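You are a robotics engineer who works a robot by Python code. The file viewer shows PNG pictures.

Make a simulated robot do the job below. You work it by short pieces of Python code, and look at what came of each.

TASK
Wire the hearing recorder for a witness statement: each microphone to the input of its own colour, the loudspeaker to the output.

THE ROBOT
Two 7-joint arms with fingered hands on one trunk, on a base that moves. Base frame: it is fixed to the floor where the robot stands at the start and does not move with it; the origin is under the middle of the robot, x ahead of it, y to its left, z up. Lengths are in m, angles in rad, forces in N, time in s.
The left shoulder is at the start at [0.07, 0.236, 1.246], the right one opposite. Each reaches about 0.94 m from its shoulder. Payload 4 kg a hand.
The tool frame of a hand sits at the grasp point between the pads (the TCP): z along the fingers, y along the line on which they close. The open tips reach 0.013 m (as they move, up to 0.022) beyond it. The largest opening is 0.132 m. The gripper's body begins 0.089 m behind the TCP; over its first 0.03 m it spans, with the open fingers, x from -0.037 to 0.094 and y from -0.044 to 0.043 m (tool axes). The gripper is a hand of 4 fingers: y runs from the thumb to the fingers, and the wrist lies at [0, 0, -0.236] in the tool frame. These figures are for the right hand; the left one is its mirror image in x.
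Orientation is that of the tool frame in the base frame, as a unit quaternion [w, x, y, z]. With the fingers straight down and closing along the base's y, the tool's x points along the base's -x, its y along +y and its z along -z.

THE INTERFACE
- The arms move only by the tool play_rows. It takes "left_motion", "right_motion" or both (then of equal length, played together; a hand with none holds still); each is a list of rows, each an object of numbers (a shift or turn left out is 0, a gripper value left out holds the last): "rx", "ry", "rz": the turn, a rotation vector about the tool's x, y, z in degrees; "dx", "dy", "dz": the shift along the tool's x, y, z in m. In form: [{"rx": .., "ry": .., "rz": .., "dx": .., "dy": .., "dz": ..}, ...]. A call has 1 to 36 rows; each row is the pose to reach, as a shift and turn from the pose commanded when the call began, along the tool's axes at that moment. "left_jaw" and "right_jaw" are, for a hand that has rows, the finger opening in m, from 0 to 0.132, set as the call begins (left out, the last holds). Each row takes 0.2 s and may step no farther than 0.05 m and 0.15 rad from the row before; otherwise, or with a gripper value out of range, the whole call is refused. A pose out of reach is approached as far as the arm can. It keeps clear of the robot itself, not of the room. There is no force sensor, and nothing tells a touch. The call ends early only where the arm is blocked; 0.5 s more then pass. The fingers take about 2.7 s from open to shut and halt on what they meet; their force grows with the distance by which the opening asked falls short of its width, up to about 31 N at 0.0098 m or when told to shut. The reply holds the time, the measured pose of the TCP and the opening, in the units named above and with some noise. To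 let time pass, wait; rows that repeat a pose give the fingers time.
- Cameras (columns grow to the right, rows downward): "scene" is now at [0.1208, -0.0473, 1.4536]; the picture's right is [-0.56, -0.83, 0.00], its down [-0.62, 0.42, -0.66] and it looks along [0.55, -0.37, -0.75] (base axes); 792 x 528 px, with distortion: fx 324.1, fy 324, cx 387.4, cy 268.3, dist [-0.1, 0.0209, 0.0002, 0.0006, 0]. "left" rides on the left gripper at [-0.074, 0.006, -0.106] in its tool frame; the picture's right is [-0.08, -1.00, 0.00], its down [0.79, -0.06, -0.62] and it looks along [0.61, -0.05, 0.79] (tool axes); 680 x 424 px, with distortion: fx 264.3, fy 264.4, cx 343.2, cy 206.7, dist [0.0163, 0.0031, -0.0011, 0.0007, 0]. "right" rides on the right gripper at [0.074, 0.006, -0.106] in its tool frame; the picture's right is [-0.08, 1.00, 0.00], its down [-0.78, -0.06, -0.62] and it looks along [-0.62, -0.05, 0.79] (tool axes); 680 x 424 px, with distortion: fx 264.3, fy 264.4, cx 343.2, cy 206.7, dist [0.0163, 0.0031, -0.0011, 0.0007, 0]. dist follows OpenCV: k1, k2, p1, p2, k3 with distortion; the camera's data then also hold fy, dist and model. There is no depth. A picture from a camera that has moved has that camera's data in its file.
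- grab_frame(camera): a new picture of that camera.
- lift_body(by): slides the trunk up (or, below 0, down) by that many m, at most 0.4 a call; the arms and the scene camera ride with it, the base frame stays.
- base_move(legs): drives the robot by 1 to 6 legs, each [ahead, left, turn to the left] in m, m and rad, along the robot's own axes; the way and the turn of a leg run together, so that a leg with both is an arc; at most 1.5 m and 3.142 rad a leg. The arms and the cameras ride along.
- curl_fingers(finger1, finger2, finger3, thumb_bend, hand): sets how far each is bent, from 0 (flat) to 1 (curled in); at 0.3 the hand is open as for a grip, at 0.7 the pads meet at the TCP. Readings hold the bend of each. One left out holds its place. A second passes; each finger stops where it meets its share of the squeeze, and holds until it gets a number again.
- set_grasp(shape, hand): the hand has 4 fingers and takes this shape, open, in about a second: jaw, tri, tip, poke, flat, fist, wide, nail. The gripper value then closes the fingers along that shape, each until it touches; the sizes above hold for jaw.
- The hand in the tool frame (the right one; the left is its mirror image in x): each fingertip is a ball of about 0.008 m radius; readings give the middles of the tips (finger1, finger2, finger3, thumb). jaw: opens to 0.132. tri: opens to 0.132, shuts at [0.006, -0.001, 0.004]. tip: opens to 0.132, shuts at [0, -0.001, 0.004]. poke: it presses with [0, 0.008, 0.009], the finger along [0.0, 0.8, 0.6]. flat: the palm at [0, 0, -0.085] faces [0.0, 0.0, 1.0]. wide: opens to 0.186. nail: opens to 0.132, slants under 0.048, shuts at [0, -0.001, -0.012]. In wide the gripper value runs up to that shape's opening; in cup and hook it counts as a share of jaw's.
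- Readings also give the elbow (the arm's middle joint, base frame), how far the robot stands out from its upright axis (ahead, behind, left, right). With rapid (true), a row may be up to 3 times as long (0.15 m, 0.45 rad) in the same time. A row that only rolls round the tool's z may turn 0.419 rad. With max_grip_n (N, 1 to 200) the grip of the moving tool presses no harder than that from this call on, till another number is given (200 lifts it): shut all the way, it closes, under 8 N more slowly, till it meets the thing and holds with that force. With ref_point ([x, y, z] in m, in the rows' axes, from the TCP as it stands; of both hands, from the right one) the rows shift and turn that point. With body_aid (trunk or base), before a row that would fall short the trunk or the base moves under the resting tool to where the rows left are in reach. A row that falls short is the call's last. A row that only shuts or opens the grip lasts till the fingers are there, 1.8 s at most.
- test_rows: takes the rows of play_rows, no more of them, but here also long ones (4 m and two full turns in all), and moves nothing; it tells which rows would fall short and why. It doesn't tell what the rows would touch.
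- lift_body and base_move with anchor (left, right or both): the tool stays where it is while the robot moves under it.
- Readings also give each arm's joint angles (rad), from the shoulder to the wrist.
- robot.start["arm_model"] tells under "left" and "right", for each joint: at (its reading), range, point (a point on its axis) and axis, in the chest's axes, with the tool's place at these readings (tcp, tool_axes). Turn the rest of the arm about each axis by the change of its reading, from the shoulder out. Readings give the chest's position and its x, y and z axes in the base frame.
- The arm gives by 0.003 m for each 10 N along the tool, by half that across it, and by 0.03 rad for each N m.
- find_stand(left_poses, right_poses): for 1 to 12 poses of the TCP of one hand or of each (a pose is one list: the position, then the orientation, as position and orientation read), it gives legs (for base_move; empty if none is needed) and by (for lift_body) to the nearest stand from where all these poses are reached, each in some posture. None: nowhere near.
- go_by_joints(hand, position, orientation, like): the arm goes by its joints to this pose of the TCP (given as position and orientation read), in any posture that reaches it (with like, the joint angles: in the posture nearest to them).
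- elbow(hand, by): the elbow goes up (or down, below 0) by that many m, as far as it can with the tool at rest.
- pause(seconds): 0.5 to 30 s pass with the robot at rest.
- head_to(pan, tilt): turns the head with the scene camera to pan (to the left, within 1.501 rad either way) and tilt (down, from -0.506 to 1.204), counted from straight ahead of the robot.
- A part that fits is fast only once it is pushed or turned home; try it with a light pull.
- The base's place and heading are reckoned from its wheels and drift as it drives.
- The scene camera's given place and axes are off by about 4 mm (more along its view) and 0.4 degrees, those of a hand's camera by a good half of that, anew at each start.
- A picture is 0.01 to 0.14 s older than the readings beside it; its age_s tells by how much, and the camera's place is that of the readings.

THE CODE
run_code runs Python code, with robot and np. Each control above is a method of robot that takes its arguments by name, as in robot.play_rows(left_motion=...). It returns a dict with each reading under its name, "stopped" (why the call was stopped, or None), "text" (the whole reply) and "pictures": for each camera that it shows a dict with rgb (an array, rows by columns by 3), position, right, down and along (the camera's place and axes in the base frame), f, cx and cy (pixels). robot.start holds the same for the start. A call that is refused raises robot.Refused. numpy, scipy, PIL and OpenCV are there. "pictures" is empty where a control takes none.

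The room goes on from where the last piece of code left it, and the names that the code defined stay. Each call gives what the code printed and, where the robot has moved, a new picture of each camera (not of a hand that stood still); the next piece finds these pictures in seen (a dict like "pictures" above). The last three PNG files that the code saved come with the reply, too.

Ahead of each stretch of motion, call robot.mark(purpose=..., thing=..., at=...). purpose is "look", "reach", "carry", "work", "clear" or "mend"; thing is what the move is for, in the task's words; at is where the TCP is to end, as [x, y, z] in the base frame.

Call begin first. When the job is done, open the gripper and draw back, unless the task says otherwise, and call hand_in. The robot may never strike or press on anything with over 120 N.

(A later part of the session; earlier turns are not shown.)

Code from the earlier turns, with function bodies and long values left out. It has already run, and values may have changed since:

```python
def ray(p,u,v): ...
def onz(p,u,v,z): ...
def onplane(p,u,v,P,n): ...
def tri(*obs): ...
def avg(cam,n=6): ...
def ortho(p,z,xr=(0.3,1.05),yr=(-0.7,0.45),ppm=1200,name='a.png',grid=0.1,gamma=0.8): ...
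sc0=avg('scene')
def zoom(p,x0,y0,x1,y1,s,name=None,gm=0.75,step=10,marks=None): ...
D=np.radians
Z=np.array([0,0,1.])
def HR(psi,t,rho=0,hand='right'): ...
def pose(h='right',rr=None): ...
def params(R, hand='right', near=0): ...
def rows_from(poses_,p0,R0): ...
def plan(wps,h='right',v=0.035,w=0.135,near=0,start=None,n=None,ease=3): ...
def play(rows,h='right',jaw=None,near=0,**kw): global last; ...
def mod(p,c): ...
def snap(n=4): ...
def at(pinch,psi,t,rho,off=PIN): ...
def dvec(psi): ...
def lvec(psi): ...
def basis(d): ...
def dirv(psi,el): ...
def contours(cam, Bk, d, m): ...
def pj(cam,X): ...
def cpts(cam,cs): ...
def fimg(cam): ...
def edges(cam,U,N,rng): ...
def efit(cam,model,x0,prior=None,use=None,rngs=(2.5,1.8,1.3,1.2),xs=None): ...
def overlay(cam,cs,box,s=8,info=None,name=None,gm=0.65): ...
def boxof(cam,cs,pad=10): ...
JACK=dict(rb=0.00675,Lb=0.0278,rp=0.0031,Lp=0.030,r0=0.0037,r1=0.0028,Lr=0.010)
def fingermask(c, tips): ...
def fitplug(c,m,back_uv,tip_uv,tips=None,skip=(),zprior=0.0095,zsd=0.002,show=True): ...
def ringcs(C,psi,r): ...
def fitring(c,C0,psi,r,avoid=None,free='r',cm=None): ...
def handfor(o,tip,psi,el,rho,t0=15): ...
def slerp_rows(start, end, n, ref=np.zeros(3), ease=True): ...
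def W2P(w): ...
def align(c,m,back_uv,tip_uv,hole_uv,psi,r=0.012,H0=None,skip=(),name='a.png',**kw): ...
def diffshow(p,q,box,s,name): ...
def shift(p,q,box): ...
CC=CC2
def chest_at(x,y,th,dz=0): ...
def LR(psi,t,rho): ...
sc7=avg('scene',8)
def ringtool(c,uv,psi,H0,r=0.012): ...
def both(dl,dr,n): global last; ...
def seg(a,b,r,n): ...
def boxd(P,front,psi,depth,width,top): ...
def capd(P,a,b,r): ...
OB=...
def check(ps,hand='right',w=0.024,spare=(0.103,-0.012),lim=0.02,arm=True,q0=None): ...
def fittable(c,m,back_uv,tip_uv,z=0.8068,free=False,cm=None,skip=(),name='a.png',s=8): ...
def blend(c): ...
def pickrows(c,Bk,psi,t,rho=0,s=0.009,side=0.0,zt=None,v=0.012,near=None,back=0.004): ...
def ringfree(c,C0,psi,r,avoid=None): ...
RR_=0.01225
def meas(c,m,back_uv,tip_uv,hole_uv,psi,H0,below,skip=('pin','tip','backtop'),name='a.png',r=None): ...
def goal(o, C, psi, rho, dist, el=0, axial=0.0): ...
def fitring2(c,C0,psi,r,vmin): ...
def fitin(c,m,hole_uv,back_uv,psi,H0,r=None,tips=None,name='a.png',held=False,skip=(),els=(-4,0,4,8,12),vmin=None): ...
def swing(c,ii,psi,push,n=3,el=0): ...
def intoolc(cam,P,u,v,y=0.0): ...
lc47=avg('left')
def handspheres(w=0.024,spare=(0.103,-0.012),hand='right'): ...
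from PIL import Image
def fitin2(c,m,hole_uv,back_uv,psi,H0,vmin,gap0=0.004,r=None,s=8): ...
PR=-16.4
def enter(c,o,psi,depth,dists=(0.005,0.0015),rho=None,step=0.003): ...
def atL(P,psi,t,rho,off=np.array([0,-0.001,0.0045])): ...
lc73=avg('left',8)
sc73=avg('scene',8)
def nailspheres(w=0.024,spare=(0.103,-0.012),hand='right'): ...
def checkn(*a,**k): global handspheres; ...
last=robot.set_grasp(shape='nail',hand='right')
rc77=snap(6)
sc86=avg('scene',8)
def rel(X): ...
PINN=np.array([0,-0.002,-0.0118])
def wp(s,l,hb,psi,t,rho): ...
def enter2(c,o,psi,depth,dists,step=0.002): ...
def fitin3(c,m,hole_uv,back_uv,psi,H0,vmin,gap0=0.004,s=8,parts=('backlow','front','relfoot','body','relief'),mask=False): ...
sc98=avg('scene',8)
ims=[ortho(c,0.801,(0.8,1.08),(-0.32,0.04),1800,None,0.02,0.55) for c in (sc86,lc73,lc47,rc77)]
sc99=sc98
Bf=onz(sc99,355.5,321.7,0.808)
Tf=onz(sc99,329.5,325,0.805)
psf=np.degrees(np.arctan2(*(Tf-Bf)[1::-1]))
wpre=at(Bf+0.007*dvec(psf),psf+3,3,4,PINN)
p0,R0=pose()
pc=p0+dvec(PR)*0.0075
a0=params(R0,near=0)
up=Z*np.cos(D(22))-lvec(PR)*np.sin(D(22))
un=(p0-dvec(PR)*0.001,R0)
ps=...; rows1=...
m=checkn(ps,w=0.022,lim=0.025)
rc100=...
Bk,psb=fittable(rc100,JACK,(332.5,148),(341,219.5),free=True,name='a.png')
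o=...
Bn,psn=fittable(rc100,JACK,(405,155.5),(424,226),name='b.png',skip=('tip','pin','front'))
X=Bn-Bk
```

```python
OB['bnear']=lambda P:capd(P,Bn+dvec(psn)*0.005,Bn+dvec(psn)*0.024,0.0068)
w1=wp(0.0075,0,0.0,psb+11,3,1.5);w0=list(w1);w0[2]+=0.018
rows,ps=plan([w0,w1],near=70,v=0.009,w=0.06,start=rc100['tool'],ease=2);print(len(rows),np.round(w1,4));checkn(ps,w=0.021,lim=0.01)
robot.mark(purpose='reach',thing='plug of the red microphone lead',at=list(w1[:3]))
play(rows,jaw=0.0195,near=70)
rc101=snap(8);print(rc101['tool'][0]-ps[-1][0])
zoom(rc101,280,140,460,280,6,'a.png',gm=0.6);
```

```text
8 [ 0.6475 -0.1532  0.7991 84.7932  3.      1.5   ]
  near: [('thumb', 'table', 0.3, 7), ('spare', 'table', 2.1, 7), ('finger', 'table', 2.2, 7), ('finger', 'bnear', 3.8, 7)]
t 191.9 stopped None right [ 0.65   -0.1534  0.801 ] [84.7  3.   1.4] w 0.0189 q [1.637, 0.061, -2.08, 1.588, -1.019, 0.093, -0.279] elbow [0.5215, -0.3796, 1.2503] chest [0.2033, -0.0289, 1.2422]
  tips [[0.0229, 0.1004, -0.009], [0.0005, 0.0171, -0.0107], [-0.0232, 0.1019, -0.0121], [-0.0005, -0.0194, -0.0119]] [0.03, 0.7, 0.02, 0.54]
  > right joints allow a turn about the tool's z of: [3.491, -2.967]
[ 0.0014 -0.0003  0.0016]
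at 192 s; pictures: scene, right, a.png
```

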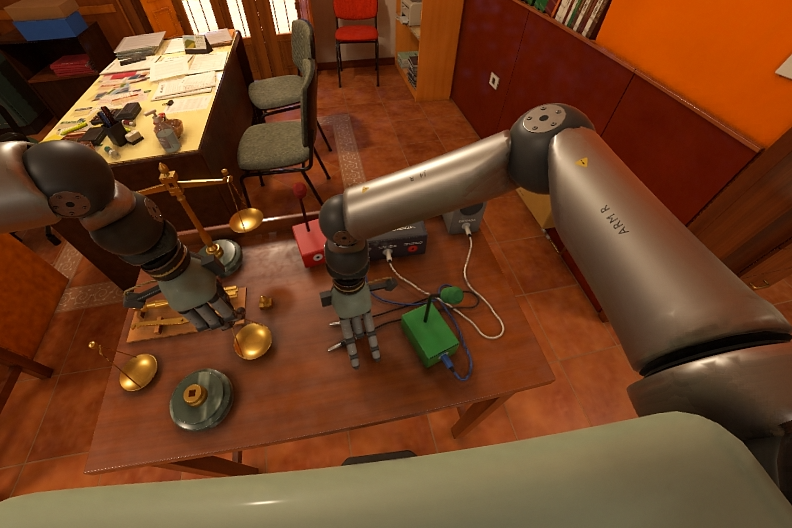

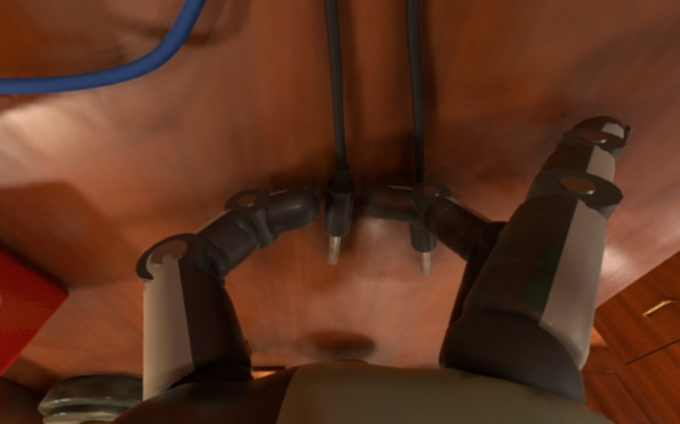

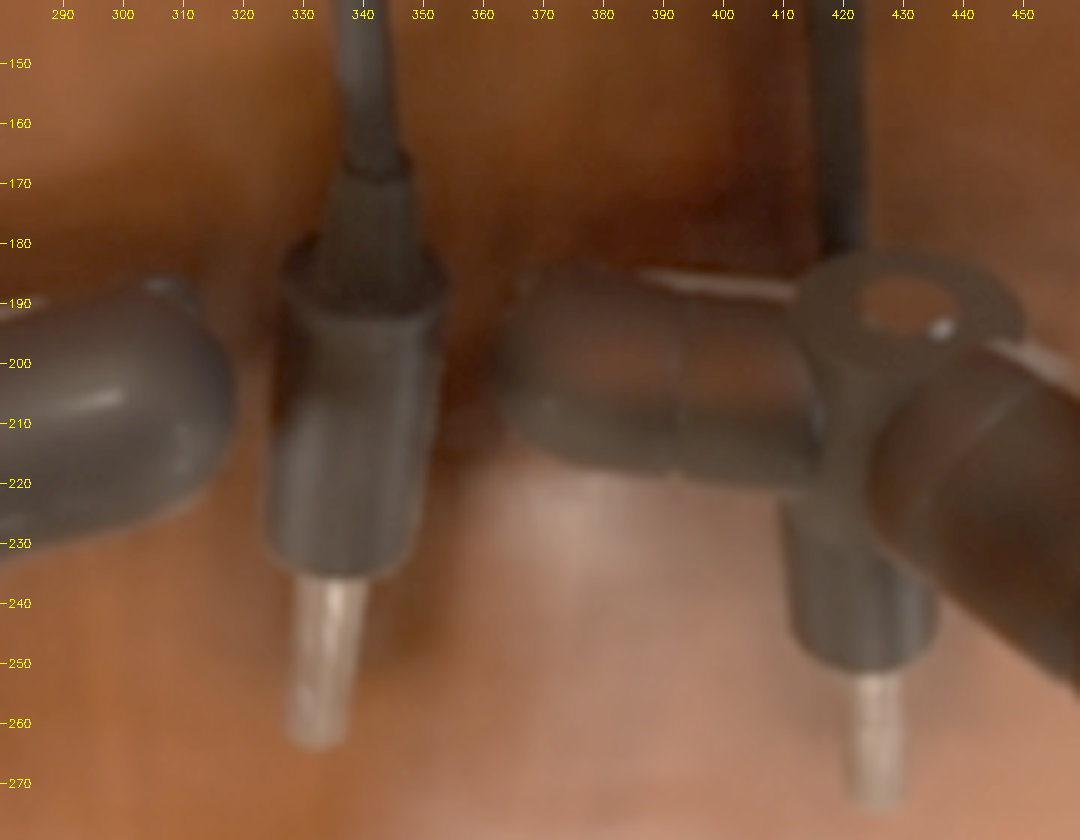

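```python
p,R=rc101['tool'];a=params(R,near=80);R1=HR(a[0],a[1],a[2]-0.4);c0=p+R@PINN
q=c0-R1@PINN-Z*0.0018+dvec(psb)*0.0008
play(rows_from([(q,R1)],p,R),near=70)
play([dict(dx=0,dy=0,dz=0)]*2,jaw=0.0,near=70,max_grip_n=5)
rc102=snap(8);print(rc102['tool'][0],last['chest axes'])
diffshow(rc101,rc102,(295,150,385,275),7,'a.png')
```

```text
t 192.5 stopped None right [ 0.6509 -0.1522  0.7996] [84.7  3.   1.4] w 0.0189 q [1.635, 0.058, -2.08, 1.585, -1.018, 0.093, -0.279] elbow [0.5219, -0.3814, 1.25] chest [0.2033, -0.0289, 1.2422]
  tips [[0.0225, 0.1002, -0.0098], [0.0005, 0.0171, -0.0107], [-0.0232, 0.1019, -0.0121], [-0.0005, -0.0194, -0.0119]] [0.03, 0.7, 0.02, 0.54]
  > right joints allow a turn about the tool's z of: [3.491, -2.967]
t 194.1 stopped None right [ 0.6493 -0.1523  0.8006] [84.7  3.   1.6] w 0.0085 q [1.635, 0.056, -2.08, 1.581, -1.021, 0.098, -0.281] elbow [0.5219, -0.3814, 1.25] chest [0.203, -0.0288, 1.2422]
  tips [[0.0222, 0.0924, -0.0049], [-0.0005, 0.0108, -0.011], [-0.0225, 0.0904, -0.0027], [-0.0002, -0.0155, -0.0126]] [0.11, 0.73, 0.14, 0.89]
  > right joints allow a turn about the tool's z of: [3.491, -2.967]
[ 0.6494 -0.152   0.801 ] [[0.9456, -0.3254, -0.0033], [0.3254, 0.9456, -0.0013], [0.0036, 0.0002, 1.0]]
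at 194 s; pictures: scene, right, a.png
```

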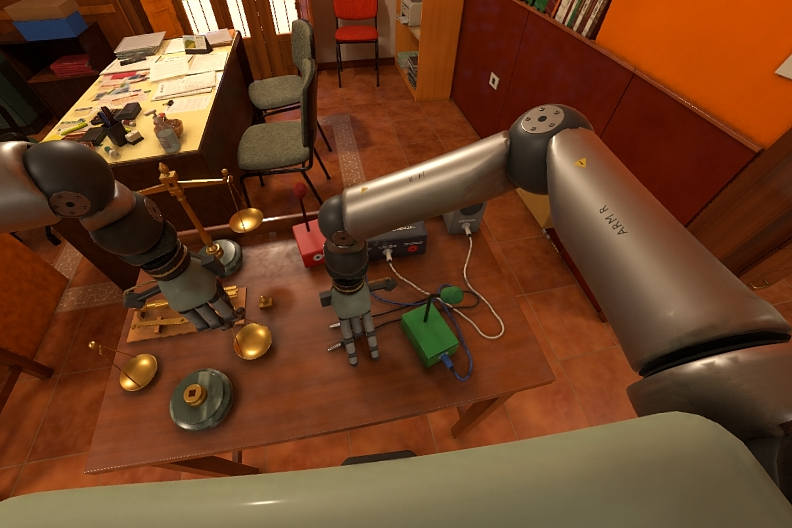

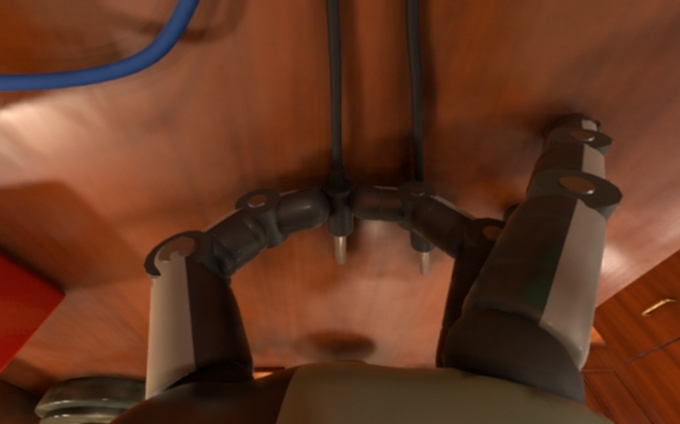

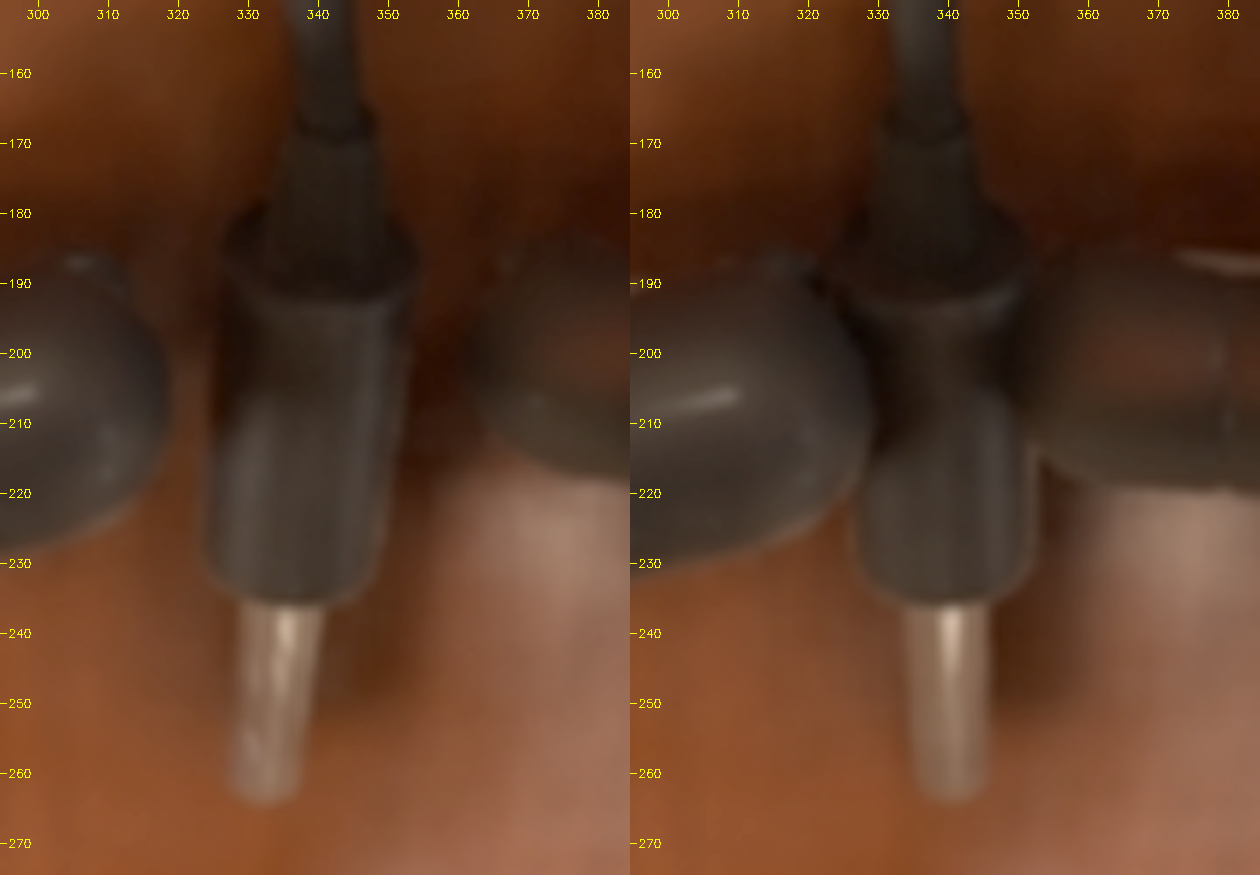

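```python
BJ=dict(JACK);BJ['rb']=0.0065
o102=fitplug(rc102,BJ,(337.5,186),(340.5,260),zprior=0.0045+0.004,zsd=0.001,skip=('backtop','relfoot','relief'))
overlay(mod(rc102,CC),o102['cs'],(305,160,370,275),7,o102['info'],'b.png')
PM=-3.0
for c,uv in ((rc77,(431.5,284)),(rc100,(77.5,291))):
    cm=mod(c,CC);C0=onz(cm,*uv,0.8315);C,ri=fitring2(c,C0,PM,RR_,lambda u:0*u);print(C0,C)
print(tri((mod(rc77,CC),431.5,284),(mod(rc100,CC),77.5,291)))
HM=np.array([0.8395,-0.1425,0.8315])
w,v=goal(o102,HM,PM,1.5,0.022);print(np.round(w,4))
p0,R0=rc102['tool'];a0=params(R0,near=80);pc=p0-Z*0.0025
rows0=[(p0+Z*z,R0) for z in (-0.001,0.0005,0.003,0.008)]
rows1,ps=plan([[p0[0]+0.01,p0[1],0.83,a0[0]-8,3,2],[0.715,-0.148,0.845,38,3,3],[0.76,-0.142,0.84,6,w[4],2],w],near=80,v=0.015,w=0.1,start=rows0[-1],ease=3)
ps=rows0+ps;print(len(ps));m=checkn(ps[5:],w=0.011,spare=(0.083,0.001),lim=0.025)
```

```text
init [ 7.9585 -0.8896 -8.3583] [-3.5  4. ] | fit [ 9.9239  0.1437 -9.3146] [-4.6  4.2] sd [0.46 0.13 0.58] [0.14 0.3 ] below,along [ 3.2294 10.2292]
 tip [ 0.6585 -0.1054  0.8083] heading 80.1 elev -1.5
[ 0.8354 -0.1423  0.8315] [ 0.8338 -0.1421  0.8319]
[ 0.835  -0.1411  0.8315] [ 0.8347 -0.1416  0.8309]
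(array([ 0.8363, -0.1412,  0.8309]), [0.0006, 0.0006])
[ 0.7778 -0.1385  0.836   1.6069  4.3707  1.5   ]
23
  near: [('spare', 'table', 9.0, 0), ('spare', 'bnear', 19.7, 2), ('thumb', 'table', 20.3, 0), ('finger', 'bnear', 21.1, 0), ('thumb', 'rec', 21.7, 17), ('finger', 'table', 22.1, 0)]
at 194 s; pictures: b.png
```

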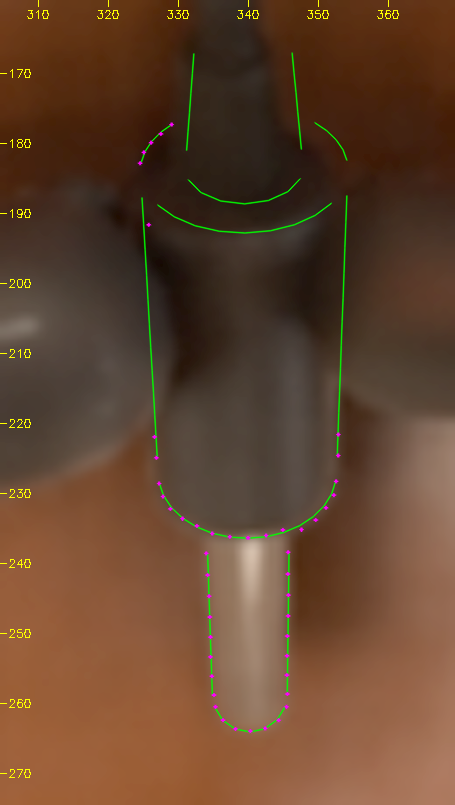

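```python
HM=np.array([0.8355,-0.1415,0.8312])
OB['rmic']=lambda P:boxd(P,(0.838,-0.1418),-3,0.107,0.072,0.854)
w,v=goal(o102,HM,PM-0.5,1.5,0.017)
rows1,ps=plan([[p0[0]+0.01,p0[1],0.83,a0[0]-8,3,2],[0.715,-0.148,0.845,38,3,3],[0.757,-0.141,0.84,7,w[4],2],w],near=80,v=0.015,w=0.1,start=rows0[-1],ease=3)
ps=rows0+ps;print(len(ps));m=checkn(ps[5:],w=0.011,spare=(0.083,0.001),lim=0.02)
robot.mark(purpose='carry',thing='plug of the red microphone lead',at=list(w[:3]))
play(rows_from(ps,pc,R0),near=0)
rc103=snap(8);sc103=avg('scene',8);print(pj(mod(rc103,CC),HM))
zoom(rc103,295,155,390,295,7,'a.png',gm=0.6);
```

```text
23
  near: [('spare', 'table', 9.1, 0), ('spare', 'bnear', 19.7, 2)]
t 199.3 stopped None right [ 0.7789 -0.1372  0.8341] [1.5 5.  1.9] w 0.0071 q [1.511, -0.115, -1.848, 1.018, -1.222, 0.049, 0.805] elbow [0.5325, -0.3195, 1.2198] chest [0.2035, -0.0287, 1.2479]
  tips [[0.0229, 0.0822, 0.0022], [-0.0005, 0.0108, -0.011], [-0.023, 0.0832, 0.0011], [-0.0005, -0.0145, -0.013]] [0.22, 0.73, 0.22, 0.89]
  > right joints allow a turn about the tool's z of: [2.443, -4.363]
[[339.0597 255.9525]]
at 199 s; pictures: scene, right, a.png
```

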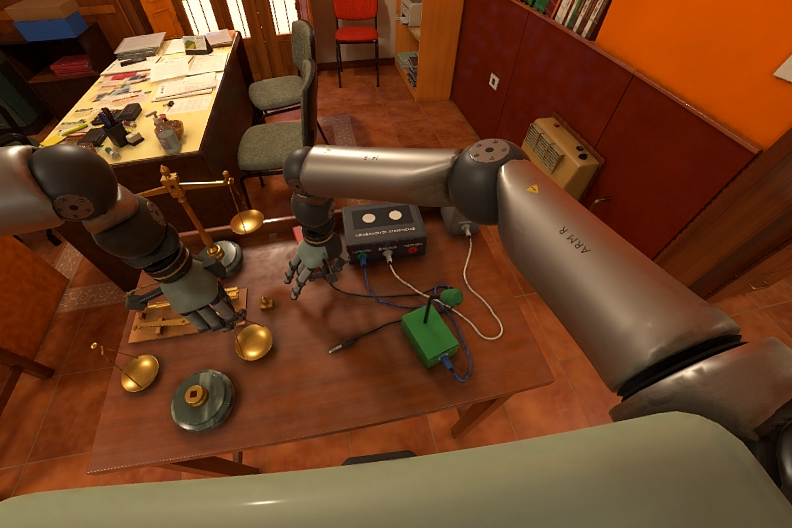

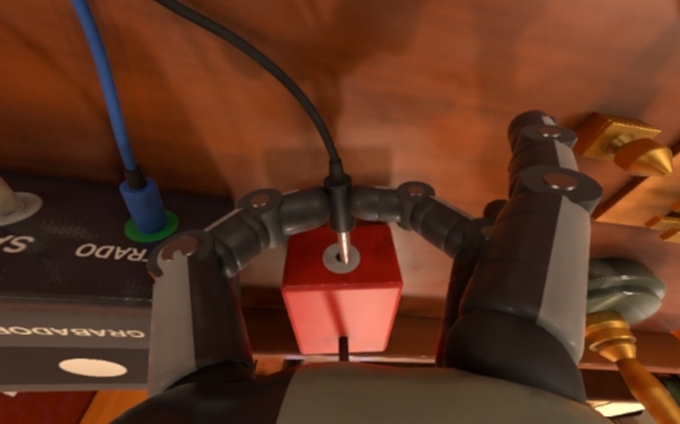

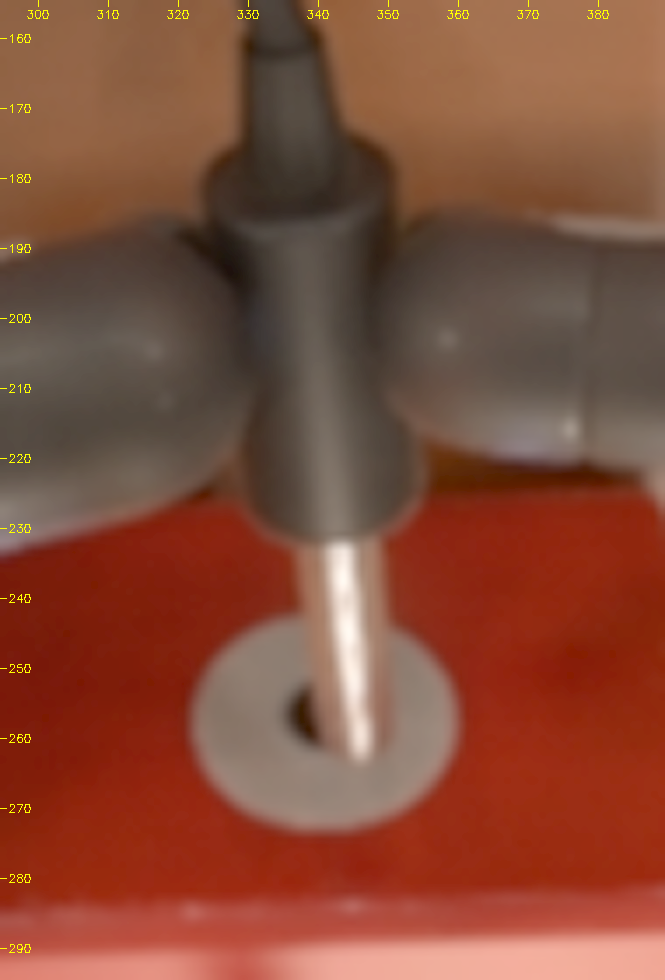

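```python
o=fitplug(rc103,BJ,(337,180),(345.3,258.5),zprior=0.0045+0.005,zsd=0.003,skip=('relfoot',))
o103=meas(rc103,BJ,(337,180),(345.3,258.5),(341,257),PM,HM,0.0055,skip=('relfoot',))
cm=mod(rc103,CC)
A,B=onz(cm,290,224.7+1.9,0.801),onz(cm,386,223.8,0.801);A2,B2=onz(cm,295,285,0.854),onz(cm,389,281.8,0.854)
for a_,b_ in((A,B),(A2,B2)): print(a_,b_,'normal',np.degrees(np.arctan2(*(b_-a_)[1::-1]))-90)
ortho(sc103,0.805,(0.42,0.9),(-0.6,-0.03),2200,'b.png',0.05,0.7);
```

```text
init [10.4801 -0.8983 -7.3421] [-0.4  1.8] | fit [ 7.937  -1.2104 -3.693 ] [-0.2  2.8] sd [0.25 0.04 0.38] [0.08 0.26] below,along [8.7071 8.0251]
 tip [ 0.8272 -0.1371  0.8396] heading 1.3 elev 2.2
init [10.126  -0.9431 -6.7832] [-0.4  1.5] | fit [ 9.8749 -0.9314 -6.8816] [-0.2  2.4] sd [0.09 0.04 0.12] [0.08 0.21] below,along [ 5.5506 10.1527]
 tip [ 0.8249 -0.137   0.843 ] heading 1.2 elev 2.6
 ring [ 0.835  -0.1403  0.8323] sd [0.41 0.05 0.28] tip-hole mm: axial -10.2 left 2.8 up 10.7
[ 0.837  -0.1771  0.801 ] [ 0.8405 -0.1061  0.801 ] normal -2.8361022292142053
[ 0.8294 -0.1669  0.854 ] [ 0.832 -0.113  0.854] normal -2.85782393627575
at 199 s; pictures: a.png, b.png
```

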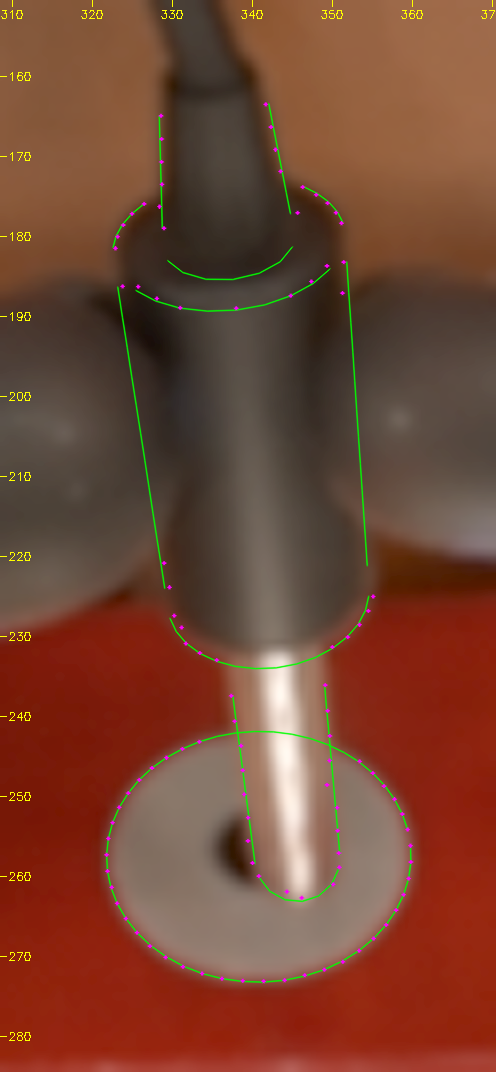

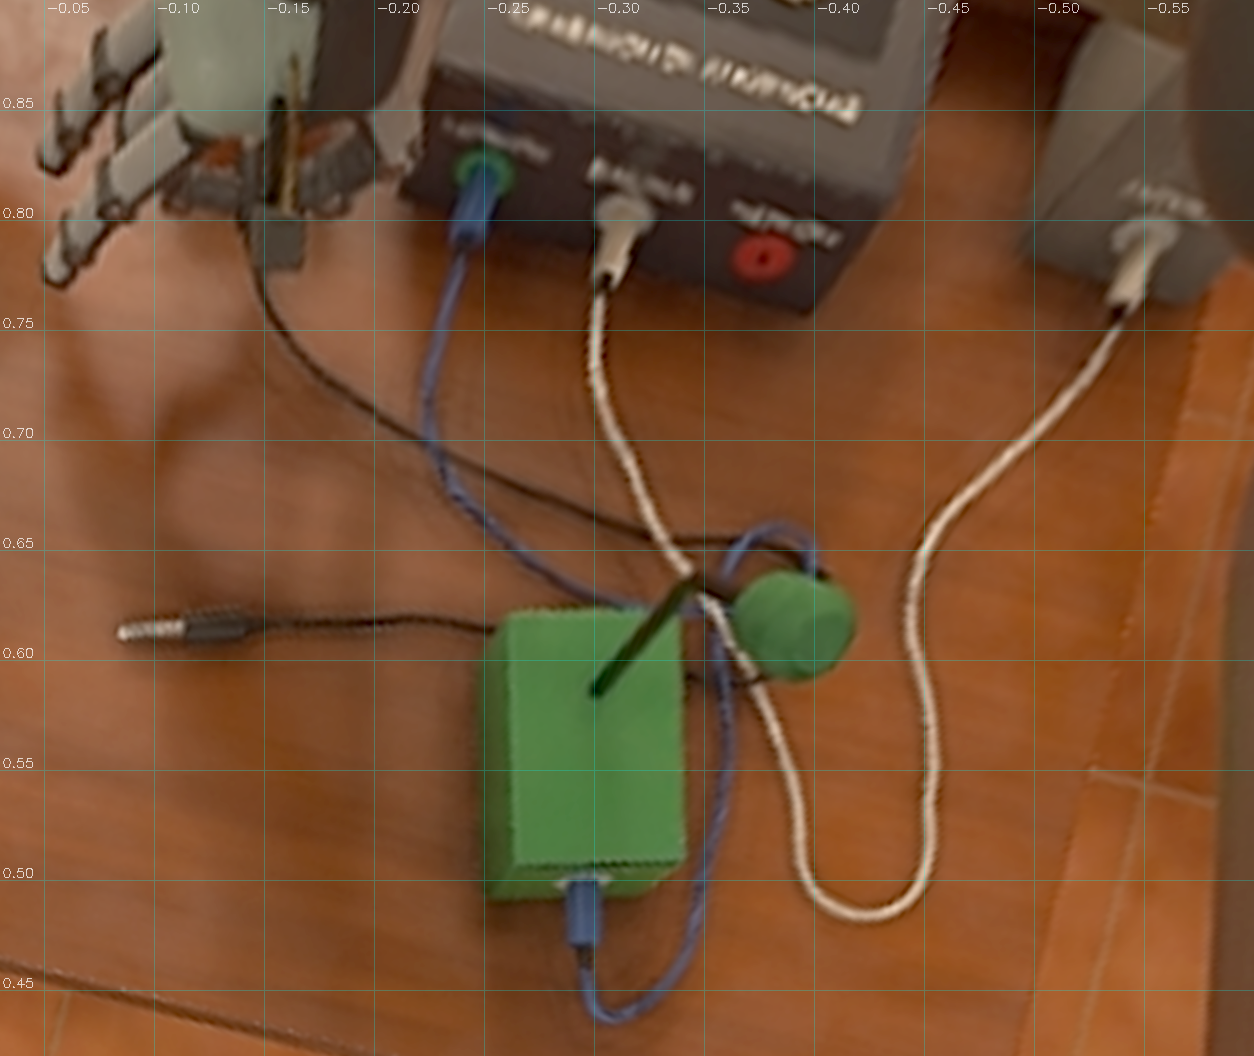

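```python
o103=meas(rc103,BJ,(336.8,177.6),(345.3,258.5),(341,257),PM,HM,0.006,skip=('relfoot','backtop'))
print('head',tri((sc86,299.5,191),(lc47,563,279)),tri((sc86,299.5,191),(sc0,254,180)))
print('head top',tri((sc86,299.3,188),(lc47,562,288)))
w=handfor(o103,o103['C']+dvec(PM)*0.016,PM,1.0,1.0,t0=3);print(np.round(w,4));checkn([W2P(w)],w=0.009,spare=(0.082,0.002),lim=0.03)
for t_ in (5,8,11):
    w=at(o103['C']-dvec(PM)*0.0345,PM,t_,0.5,PINN);checkn([W2P(w)],w=0.003,spare=(0.078,0.004),lim=0.03)
    w=at(o103['C']-dvec(PM)*0.049,PM,t_,0.5,PINN);checkn([W2P(w)],w=0.019,spare=(0.103,-0.012),lim=0.015)
```

```text
init [10.9018 -0.976  -6.0092] [-0.3  0. ] | fit [10.6857 -0.8934 -6.4558] [-0.3  2.5] sd [0.15 0.05 0.12] [0.09 0.29] below,along [ 6.0289 10.9364]
 tip [ 0.8242 -0.1371  0.8424] heading 1.1 elev 2.5
 ring [ 0.835  -0.1403  0.8323] sd [0.41 0.05 0.28] tip-hole mm: axial -11.0 left 2.7 up 10.1
head (array([ 0.8671, -0.1446,  1.0212]), [0.0014, 0.0014]) (array([ 0.8671, -0.1497,  1.0181]), [0.005, 0.005])
head top (array([ 0.8633, -0.1453,  1.0301]), [0.0002, 0.0002])
[ 0.8044 -0.1377  0.8255 -2.713   3.5161  1.    ]
  near: [('thumb', 'rec', 7.1, 0), ('spare', 'table', 13.1, 0), ('body', 'rneck', 14.3, 0), ('thumb', 'rmic', 19.9, 0), ('spare', 'rmic', 21.2, 0), ('finger', 'rmic', 25.4, 0), ('thumb', 'table', 27.0, 0), ('finger', 'table', 28.4, 0)]
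  near: [('spare', 'table', 4.8, 0), ('thumb', 'rec', 11.6, 0), ('spare', 'rmic', 19.8, 0), ('thumb', 'table', 22.2, 0), ('body', 'rneck', 22.7, 0), ('finger', 'table', 23.3, 0), ('thumb', 'rmic', 23.4, 0), ('finger', 'rmic', 28.5, 0)]
  near: []
  near: [('spare', 'table', 3.7, 0), ('thumb', 'rec', 12.6, 0), ('spare', 'rmic', 21.2, 0), ('thumb', 'table', 22.2, 0), ('finger', 'table', 23.3, 0), ('thumb', 'rmic', 23.8, 0), ('finger', 'rmic', 28.9, 0)]
  near: []
  near: [('spare', 'table', 2.6, 0), ('thumb', 'rec', 13.7, 0), ('thumb', 'table', 22.2, 0), ('spare', 'rmic', 22.7, 0), ('finger', 'table', 23.3, 0), ('thumb', 'rmic', 24.3, 0), ('finger', 'rmic', 29.3, 0)]
  near: []
at 199 s; pictures: a.png
```

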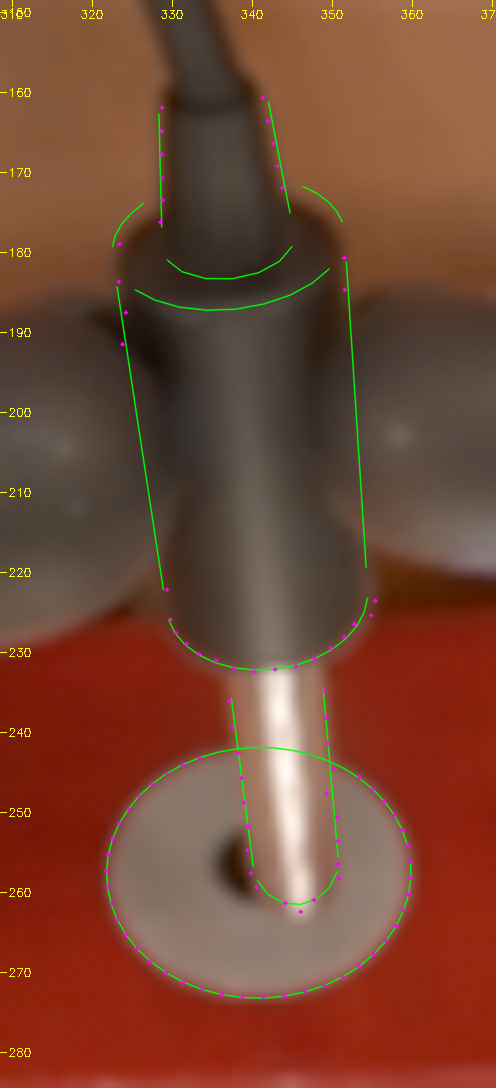

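```python
print({k:(v if (hasattr(v,'shape') and v.size<12) or isinstance(v,float) else type(v)) for k,v in o103.items()})
for k,v in OB.items(): print(k, str(v)[:200])
for cam in ['scene','right']:
    r=robot.grab_frame(camera=cam)
    from PIL import Image
    Image.fromarray(r['pictures'][cam]['rgb']).resize((1360,848) if cam!='scene' else (1584,1056),Image.LANCZOS).save(f'/tmp/{cam}.png')
```

```text
{'y': array([ 0.0107, -0.0009, -0.0065, -0.2697,  2.5112]), 'Bk': array([ 0.7664, -0.1382,  0.8399]), 'd': array([0.9989, 0.0197, 0.043 ]), 'tip': array([ 0.8242, -0.1371,  0.8424]), 'dt': array([-0.999 , -0.0047,  0.0438]), 'tipt': array([-0.0471, -0.0012, -0.0039]), 'info': <class 'dict'>, 'cs': <class 'list'>, 'm': <class 'dict'>, 'C': array([ 0.835 , -0.1403,  0.8323])}
table <function <lambda> at 0x7f9c9ba6eac0>
gmic <function <lambda> at 0x7f9c9ba6f060>
gneck <function <lambda> at 0x7f9c9ba6e8e0>
rmic <function <lambda> at 0x7f9c9ba6c360>
rneck <function <lambda> at 0x7f9c9ba6ec00>
rec <function <lambda> at 0x7f9c9ba6ed40>
spk <function <lambda> at 0x7f9c9ba979c0>
gplug <function <lambda> at 0x7f9c9babc9a0>
bnear <function <lambda> at 0x7f9c9bcee160>
wplug <function <lambda> at 0x7f9c9bcee660>
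span <function <lambda> at 0x7f9c9bcef2e0>
heldpan <function <lambda> at 0x7f9c9bcee840>
at 199 s; pictures: scene.png, right.png
```

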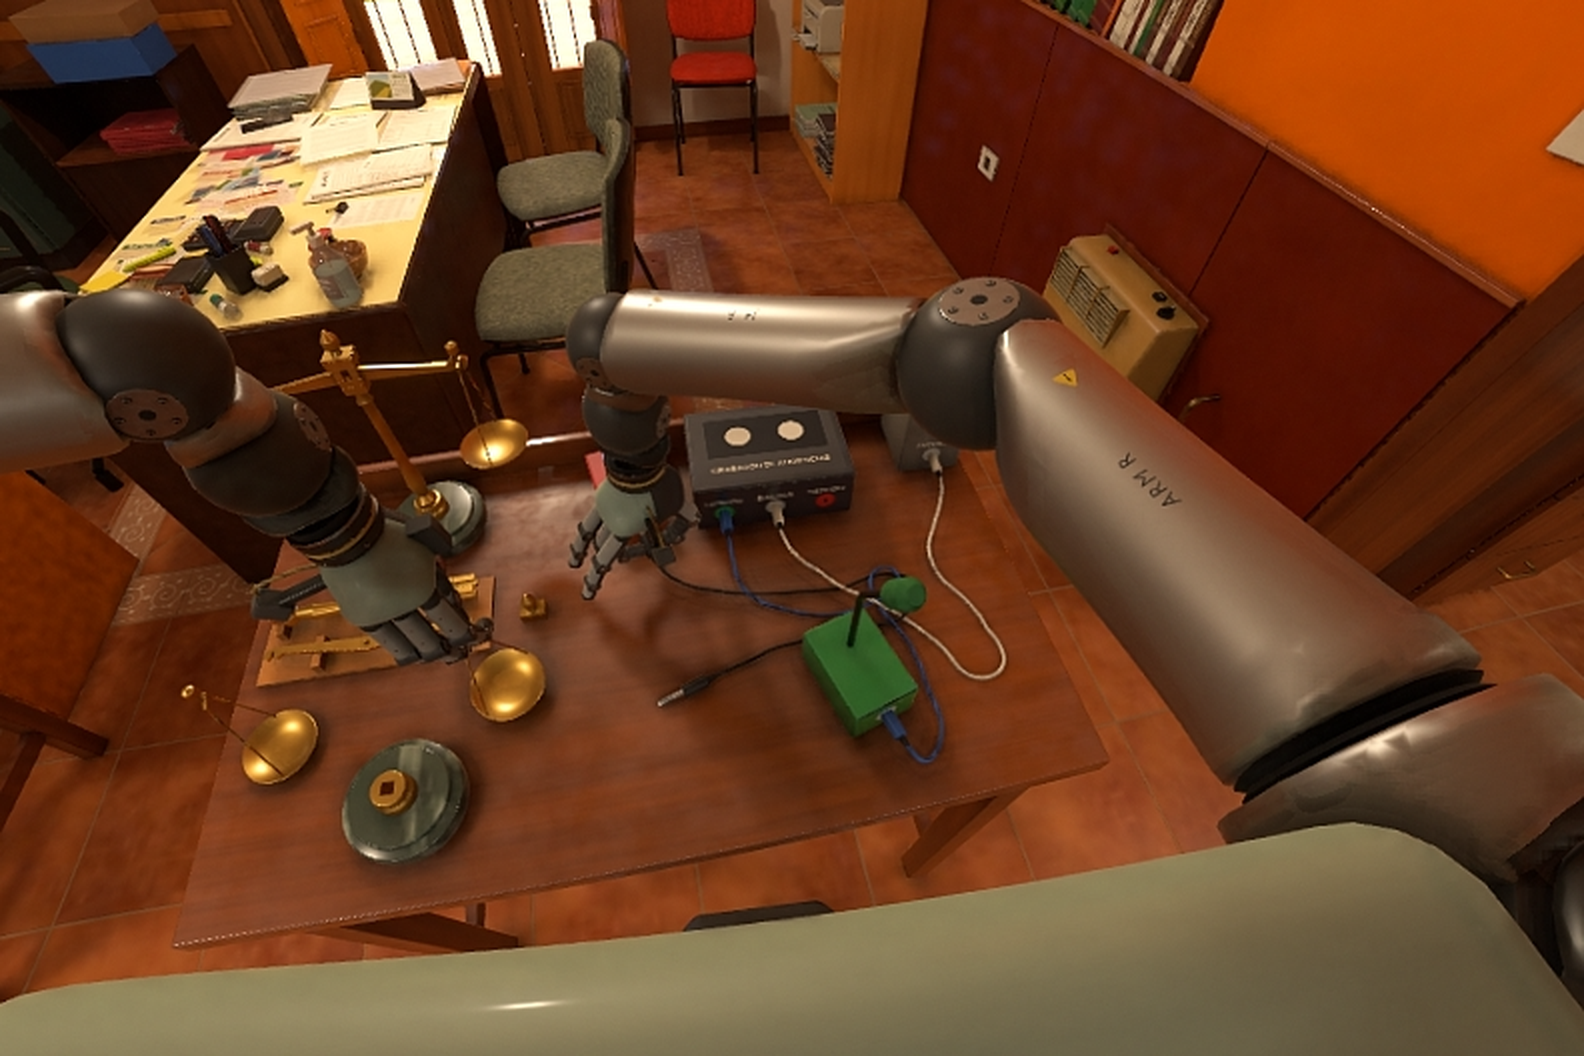

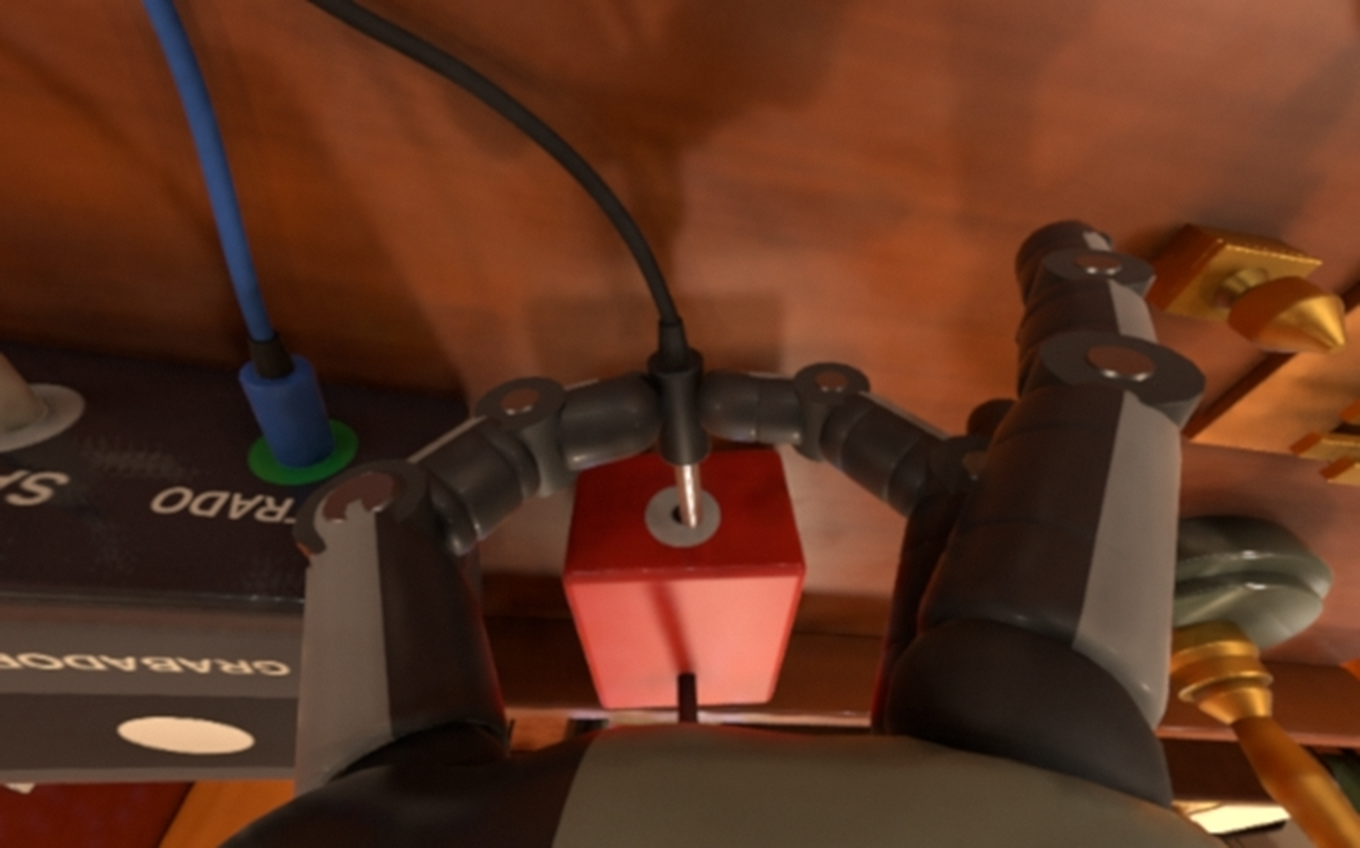

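```python
rc104=snap(6)
cm=mod(rc104,CC)
ball=o103['tip']-o103['d']*0.0031
print(pj(cm,np.array([ball,o103['C'],o103['tip']])))
zoom(rc104,315,225,375,285,14,'a.png',marks=pj(cm,np.array([ball,o103['C']])))
print(pose(), params(pose()[1]))
rows,ps=enter(rc103,o103,PM,0.016,dists=(0.012,0.008,0.0045,0.0015))
for p,R in ps: print(p.round(4),params(R).round(1))
checkn(ps,w=0.0071,spare=(0.08,0.003))
```

```text
[[345.4488 256.1408]
 [340.8546 256.7721]
 [345.8122 259.4761]]
(array([ 0.7789, -0.1372,  0.8341]), array([[-0.996 , -0.0254,  0.0855],
       [-0.0225,  0.9991,  0.035 ],
       [-0.0863,  0.0329, -0.9957]])) [1.458  4.9533 1.8868]
psi -2.7304098348809958
[ 0.782  -0.136   0.8316] [-2.7  5.   1.8]
[ 0.7852 -0.1363  0.8292] [-2.7  5.   1.8]
[ 0.788  -0.1365  0.8271] [-2.7  5.   1.8]
[ 0.7905 -0.1368  0.8254] [-2.7  5.   1.8]
[ 0.7927 -0.1369  0.8245] [-2.7  5.   1.8]
[ 0.7956 -0.1371  0.8245] [-2.7  5.   1.8]
[ 0.7986 -0.1372  0.8245] [-2.7  5.   1.8]
[ 0.8016 -0.1374  0.8245] [-2.7  5.   1.8]
[ 0.8045 -0.1375  0.8245] [-2.7  5.   1.8]
  near: [('thumb', 'rec', 7.4, 8), ('spare', 'table', 11.5, 4), ('body', 'rneck', 19.4, 8)]
at 199 s; pictures: a.png
```

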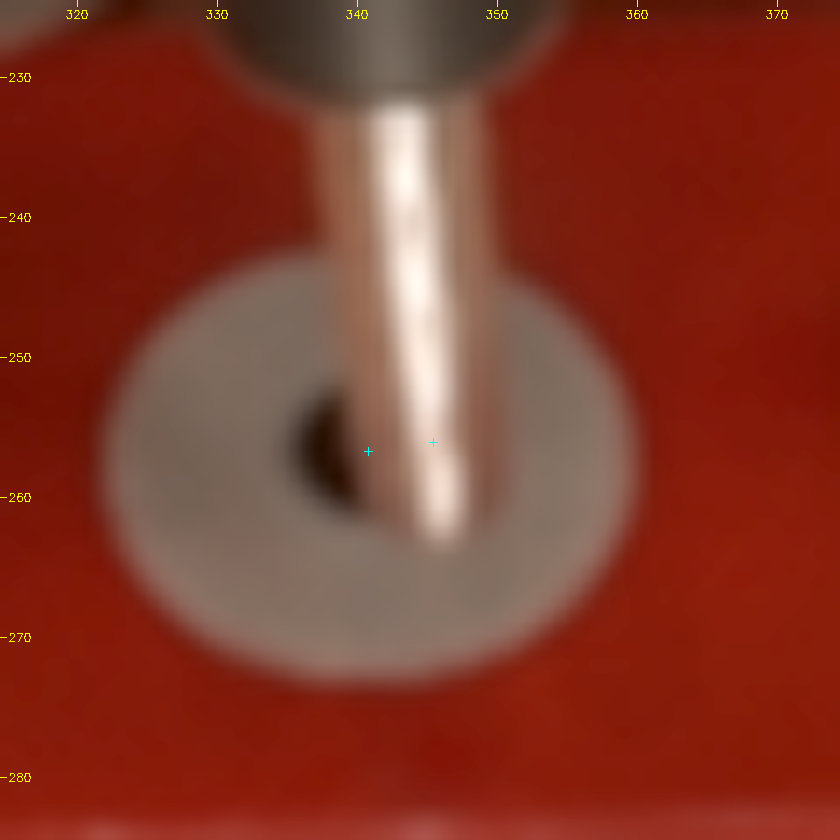

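```python
o104=dict(o103)
p,R=rc104['tool']
ball=o103['tip']-o103['d']*0.0031
dist=np.linalg.norm(ball-cm['position'])
o_,dr=ray(cm,345.4,257.7); dr=dr/np.linalg.norm(dr)
ball2=o_+dr*dist
print((ball2-ball)*1000)
o104['tipt']=o103['tipt']+R.T@(ball2-ball)
W=[goal(o104,o103['C'],PM,1.2,d,el=0.5)[0] for d in (0.011,0.0055)]
print(np.round(W,4))
rows,ps=plan(W,v=0.003,w=0.03,ease=1)
for q,Rq in ps: print(q.round(4),params(Rq).round(1))
m_=checkn(ps,w=0.0071,spare=(0.08,0.003))
if m_>0.004:
    robot.mark(purpose='carry',thing='black lead plug to the red microphone',at=[float(x) for x in ps[-1][0]])
    play(rows)
    rc105=snap(6);cm=mod(rc105,CC);p,R=rc105['tool']
    bl=p+R@(o104['tipt']-o104['dt']*0.0031)
    print(pj(cm,np.array([bl,o103['C']])))
    zoom(rc105,315,225,375,285,14,'a.png',marks=pj(cm,np.array([bl,o103['C']])))
```

```text
[ 0.5206 -0.0839  0.7164]
[[ 0.7822 -0.136   0.832  -2.72    3.017   1.2   ]
 [ 0.7866 -0.1364  0.8286 -2.72    3.017   1.2   ]]
[ 0.7791 -0.137   0.834 ] [0.7 4.6 1.8]
[ 0.7797 -0.1365  0.8337] [-0.8  3.9  1.5]
[ 0.7809 -0.1361  0.8329] [-2.2  3.2  1.3]
[ 0.7832 -0.136   0.8313] [-2.7  3.   1.2]
[ 0.7855 -0.1363  0.8295] [-2.7  3.   1.2]
[ 0.7866 -0.1364  0.8286] [-2.7  3.   1.2]
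  near: [('spare', 'table', 15.6, 5), ('thumb', 'rec', 18.7, 5)]
t 201.1 stopped None right [ 0.7872 -0.1372  0.8288] [-2.7  3.   1. ] w 0.0071 q [1.496, -0.194, -1.869, 0.859, -1.253, 0.101, 0.803] elbow [0.5333, -0.2883, 1.2163] chest [0.2035, -0.0287, 1.2479]
  tips [[0.0229, 0.0822, 0.0022], [-0.0005, 0.0108, -0.011], [-0.023, 0.0832, 0.0011], [-0.0005, -0.0145, -0.013]] [0.22, 0.73, 0.22, 0.89]
  > right joints allow a turn about the tool's z of: [2.443, -4.363]
[[345.4    257.7   ]
 [344.3826 257.5582]]
at 201 s; pictures: scene, right, a.png
```

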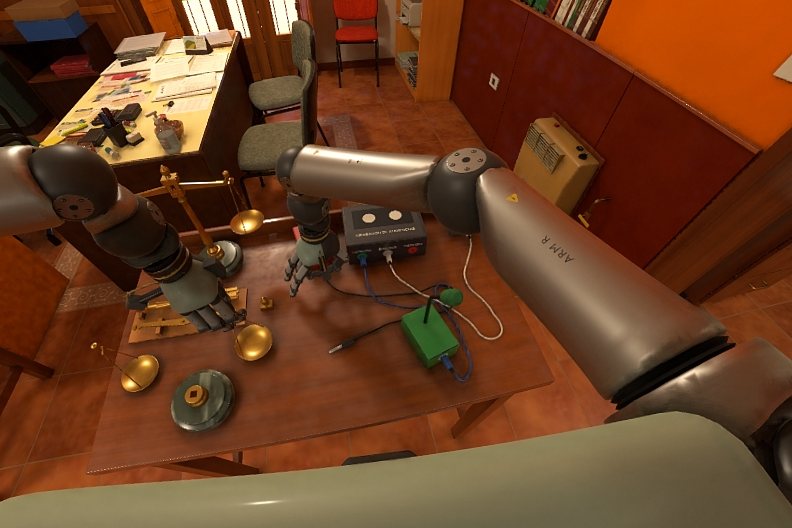

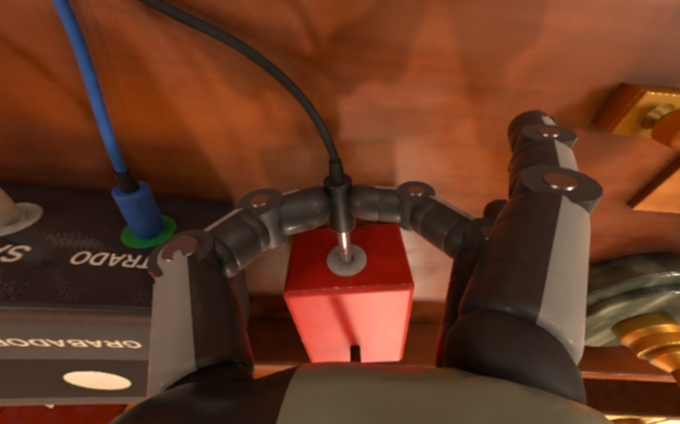

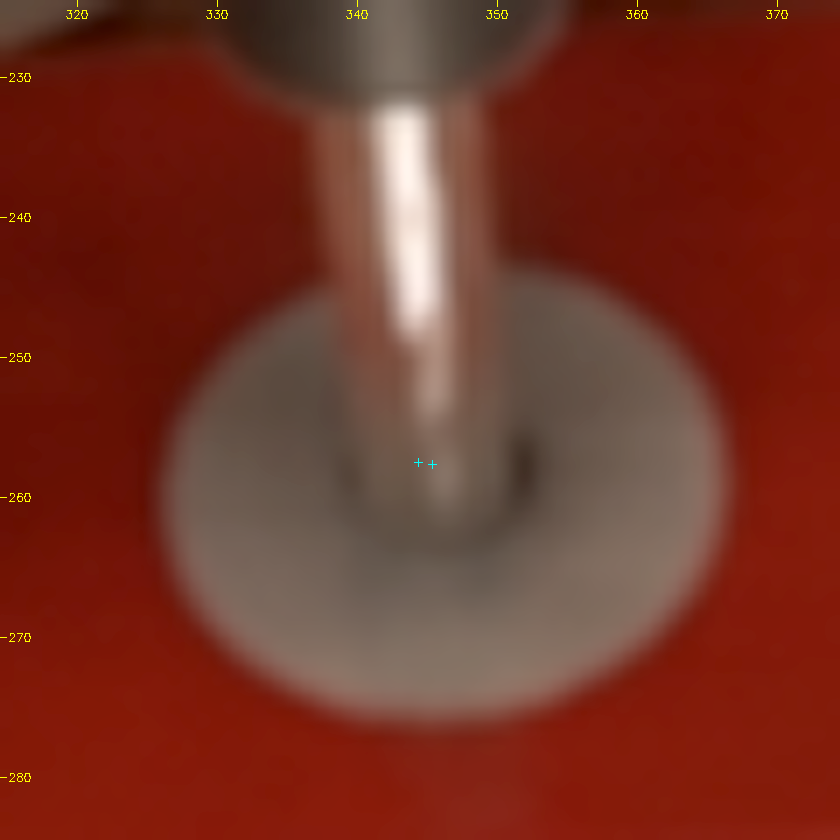

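```python
o105=dict(o104)
p,R=rc105['tool']
o105['Bk']=p+R@o104['y'][:3];o105['d']=R@o104['dt'];o105['tip']=p+R@o104['tipt']
o105['cs']=contours(cm,o105['Bk'],o105['d'],BJ)
C0=onplane(cm,346.5,258.7,o103['C'],dvec(PM))
C,ri=fitring(rc105,C0,PM,RR_,o105)
print(C,ri['sd'],pj(cm,C),(o105['tip']-C)*1000)
o105['C']=C
rows,ps=enter2(rc105,o105,PM,0.0165,dists=(0.002,),step=0.003)
for q,Rq in ps: print(q.round(4))
m_=checkn(ps,w=0.0071,spare=(0.082,0.002))
if m_>0.004 and np.linalg.norm(C-o103['C'])<0.003:
    robot.mark(purpose='work',thing='black lead plug into the red microphone',at=[float(x) for x in ps[-1][0]])
    play(rows)
    print('lag',(ps[-1][0]-pose()[0])*1000)
    rc106=snap(6);cm=mod(rc106,CC)
    zoom(rc106,300,160,390,290,7,'a.png',marks=pj(cm,np.array([C])))
```

```text
[ 0.8354 -0.1393  0.8328] [0.0004 0.0001 0.0003] [[346.2087 258.5414]] [-2.7082 -0.0525  3.8791]
[ 0.7897 -0.1356  0.8271]
[ 0.7921 -0.1358  0.8259]
[ 0.7946 -0.1359  0.8259]
[ 0.7971 -0.1361  0.8259]
[ 0.7997 -0.1362  0.8259]
[ 0.8022 -0.1363  0.8259]
[ 0.8047 -0.1365  0.8259]
  near: [('thumb', 'rec', 8.3, 6), ('body', 'rneck', 11.9, 6), ('spare', 'table', 13.8, 1), ('thumb', 'rmic', 19.5, 6)]
t 203.1 stopped None right [ 0.8047 -0.1382  0.8276] [-2.7  3.   1. ] w 0.0064 q [1.484, -0.284, -1.923, 0.66, -1.244, 0.182, 0.714] elbow [0.5325, -0.2585, 1.2085] chest [0.2031, -0.0283, 1.2479]
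  tips [[0.0229, 0.0822, 0.0022], [-0.0002, 0.0094, -0.0108], [-0.023, 0.0832, 0.0011], [0.0005, -0.0142, -0.0124]] [0.22, 0.73, 0.22, 0.88]
  > right joints allow a turn about the tool's z of: [2.618, -4.189]
lag [-0.0141  1.7426 -1.717 ]
at 203 s; pictures: scene, right, a.png
```

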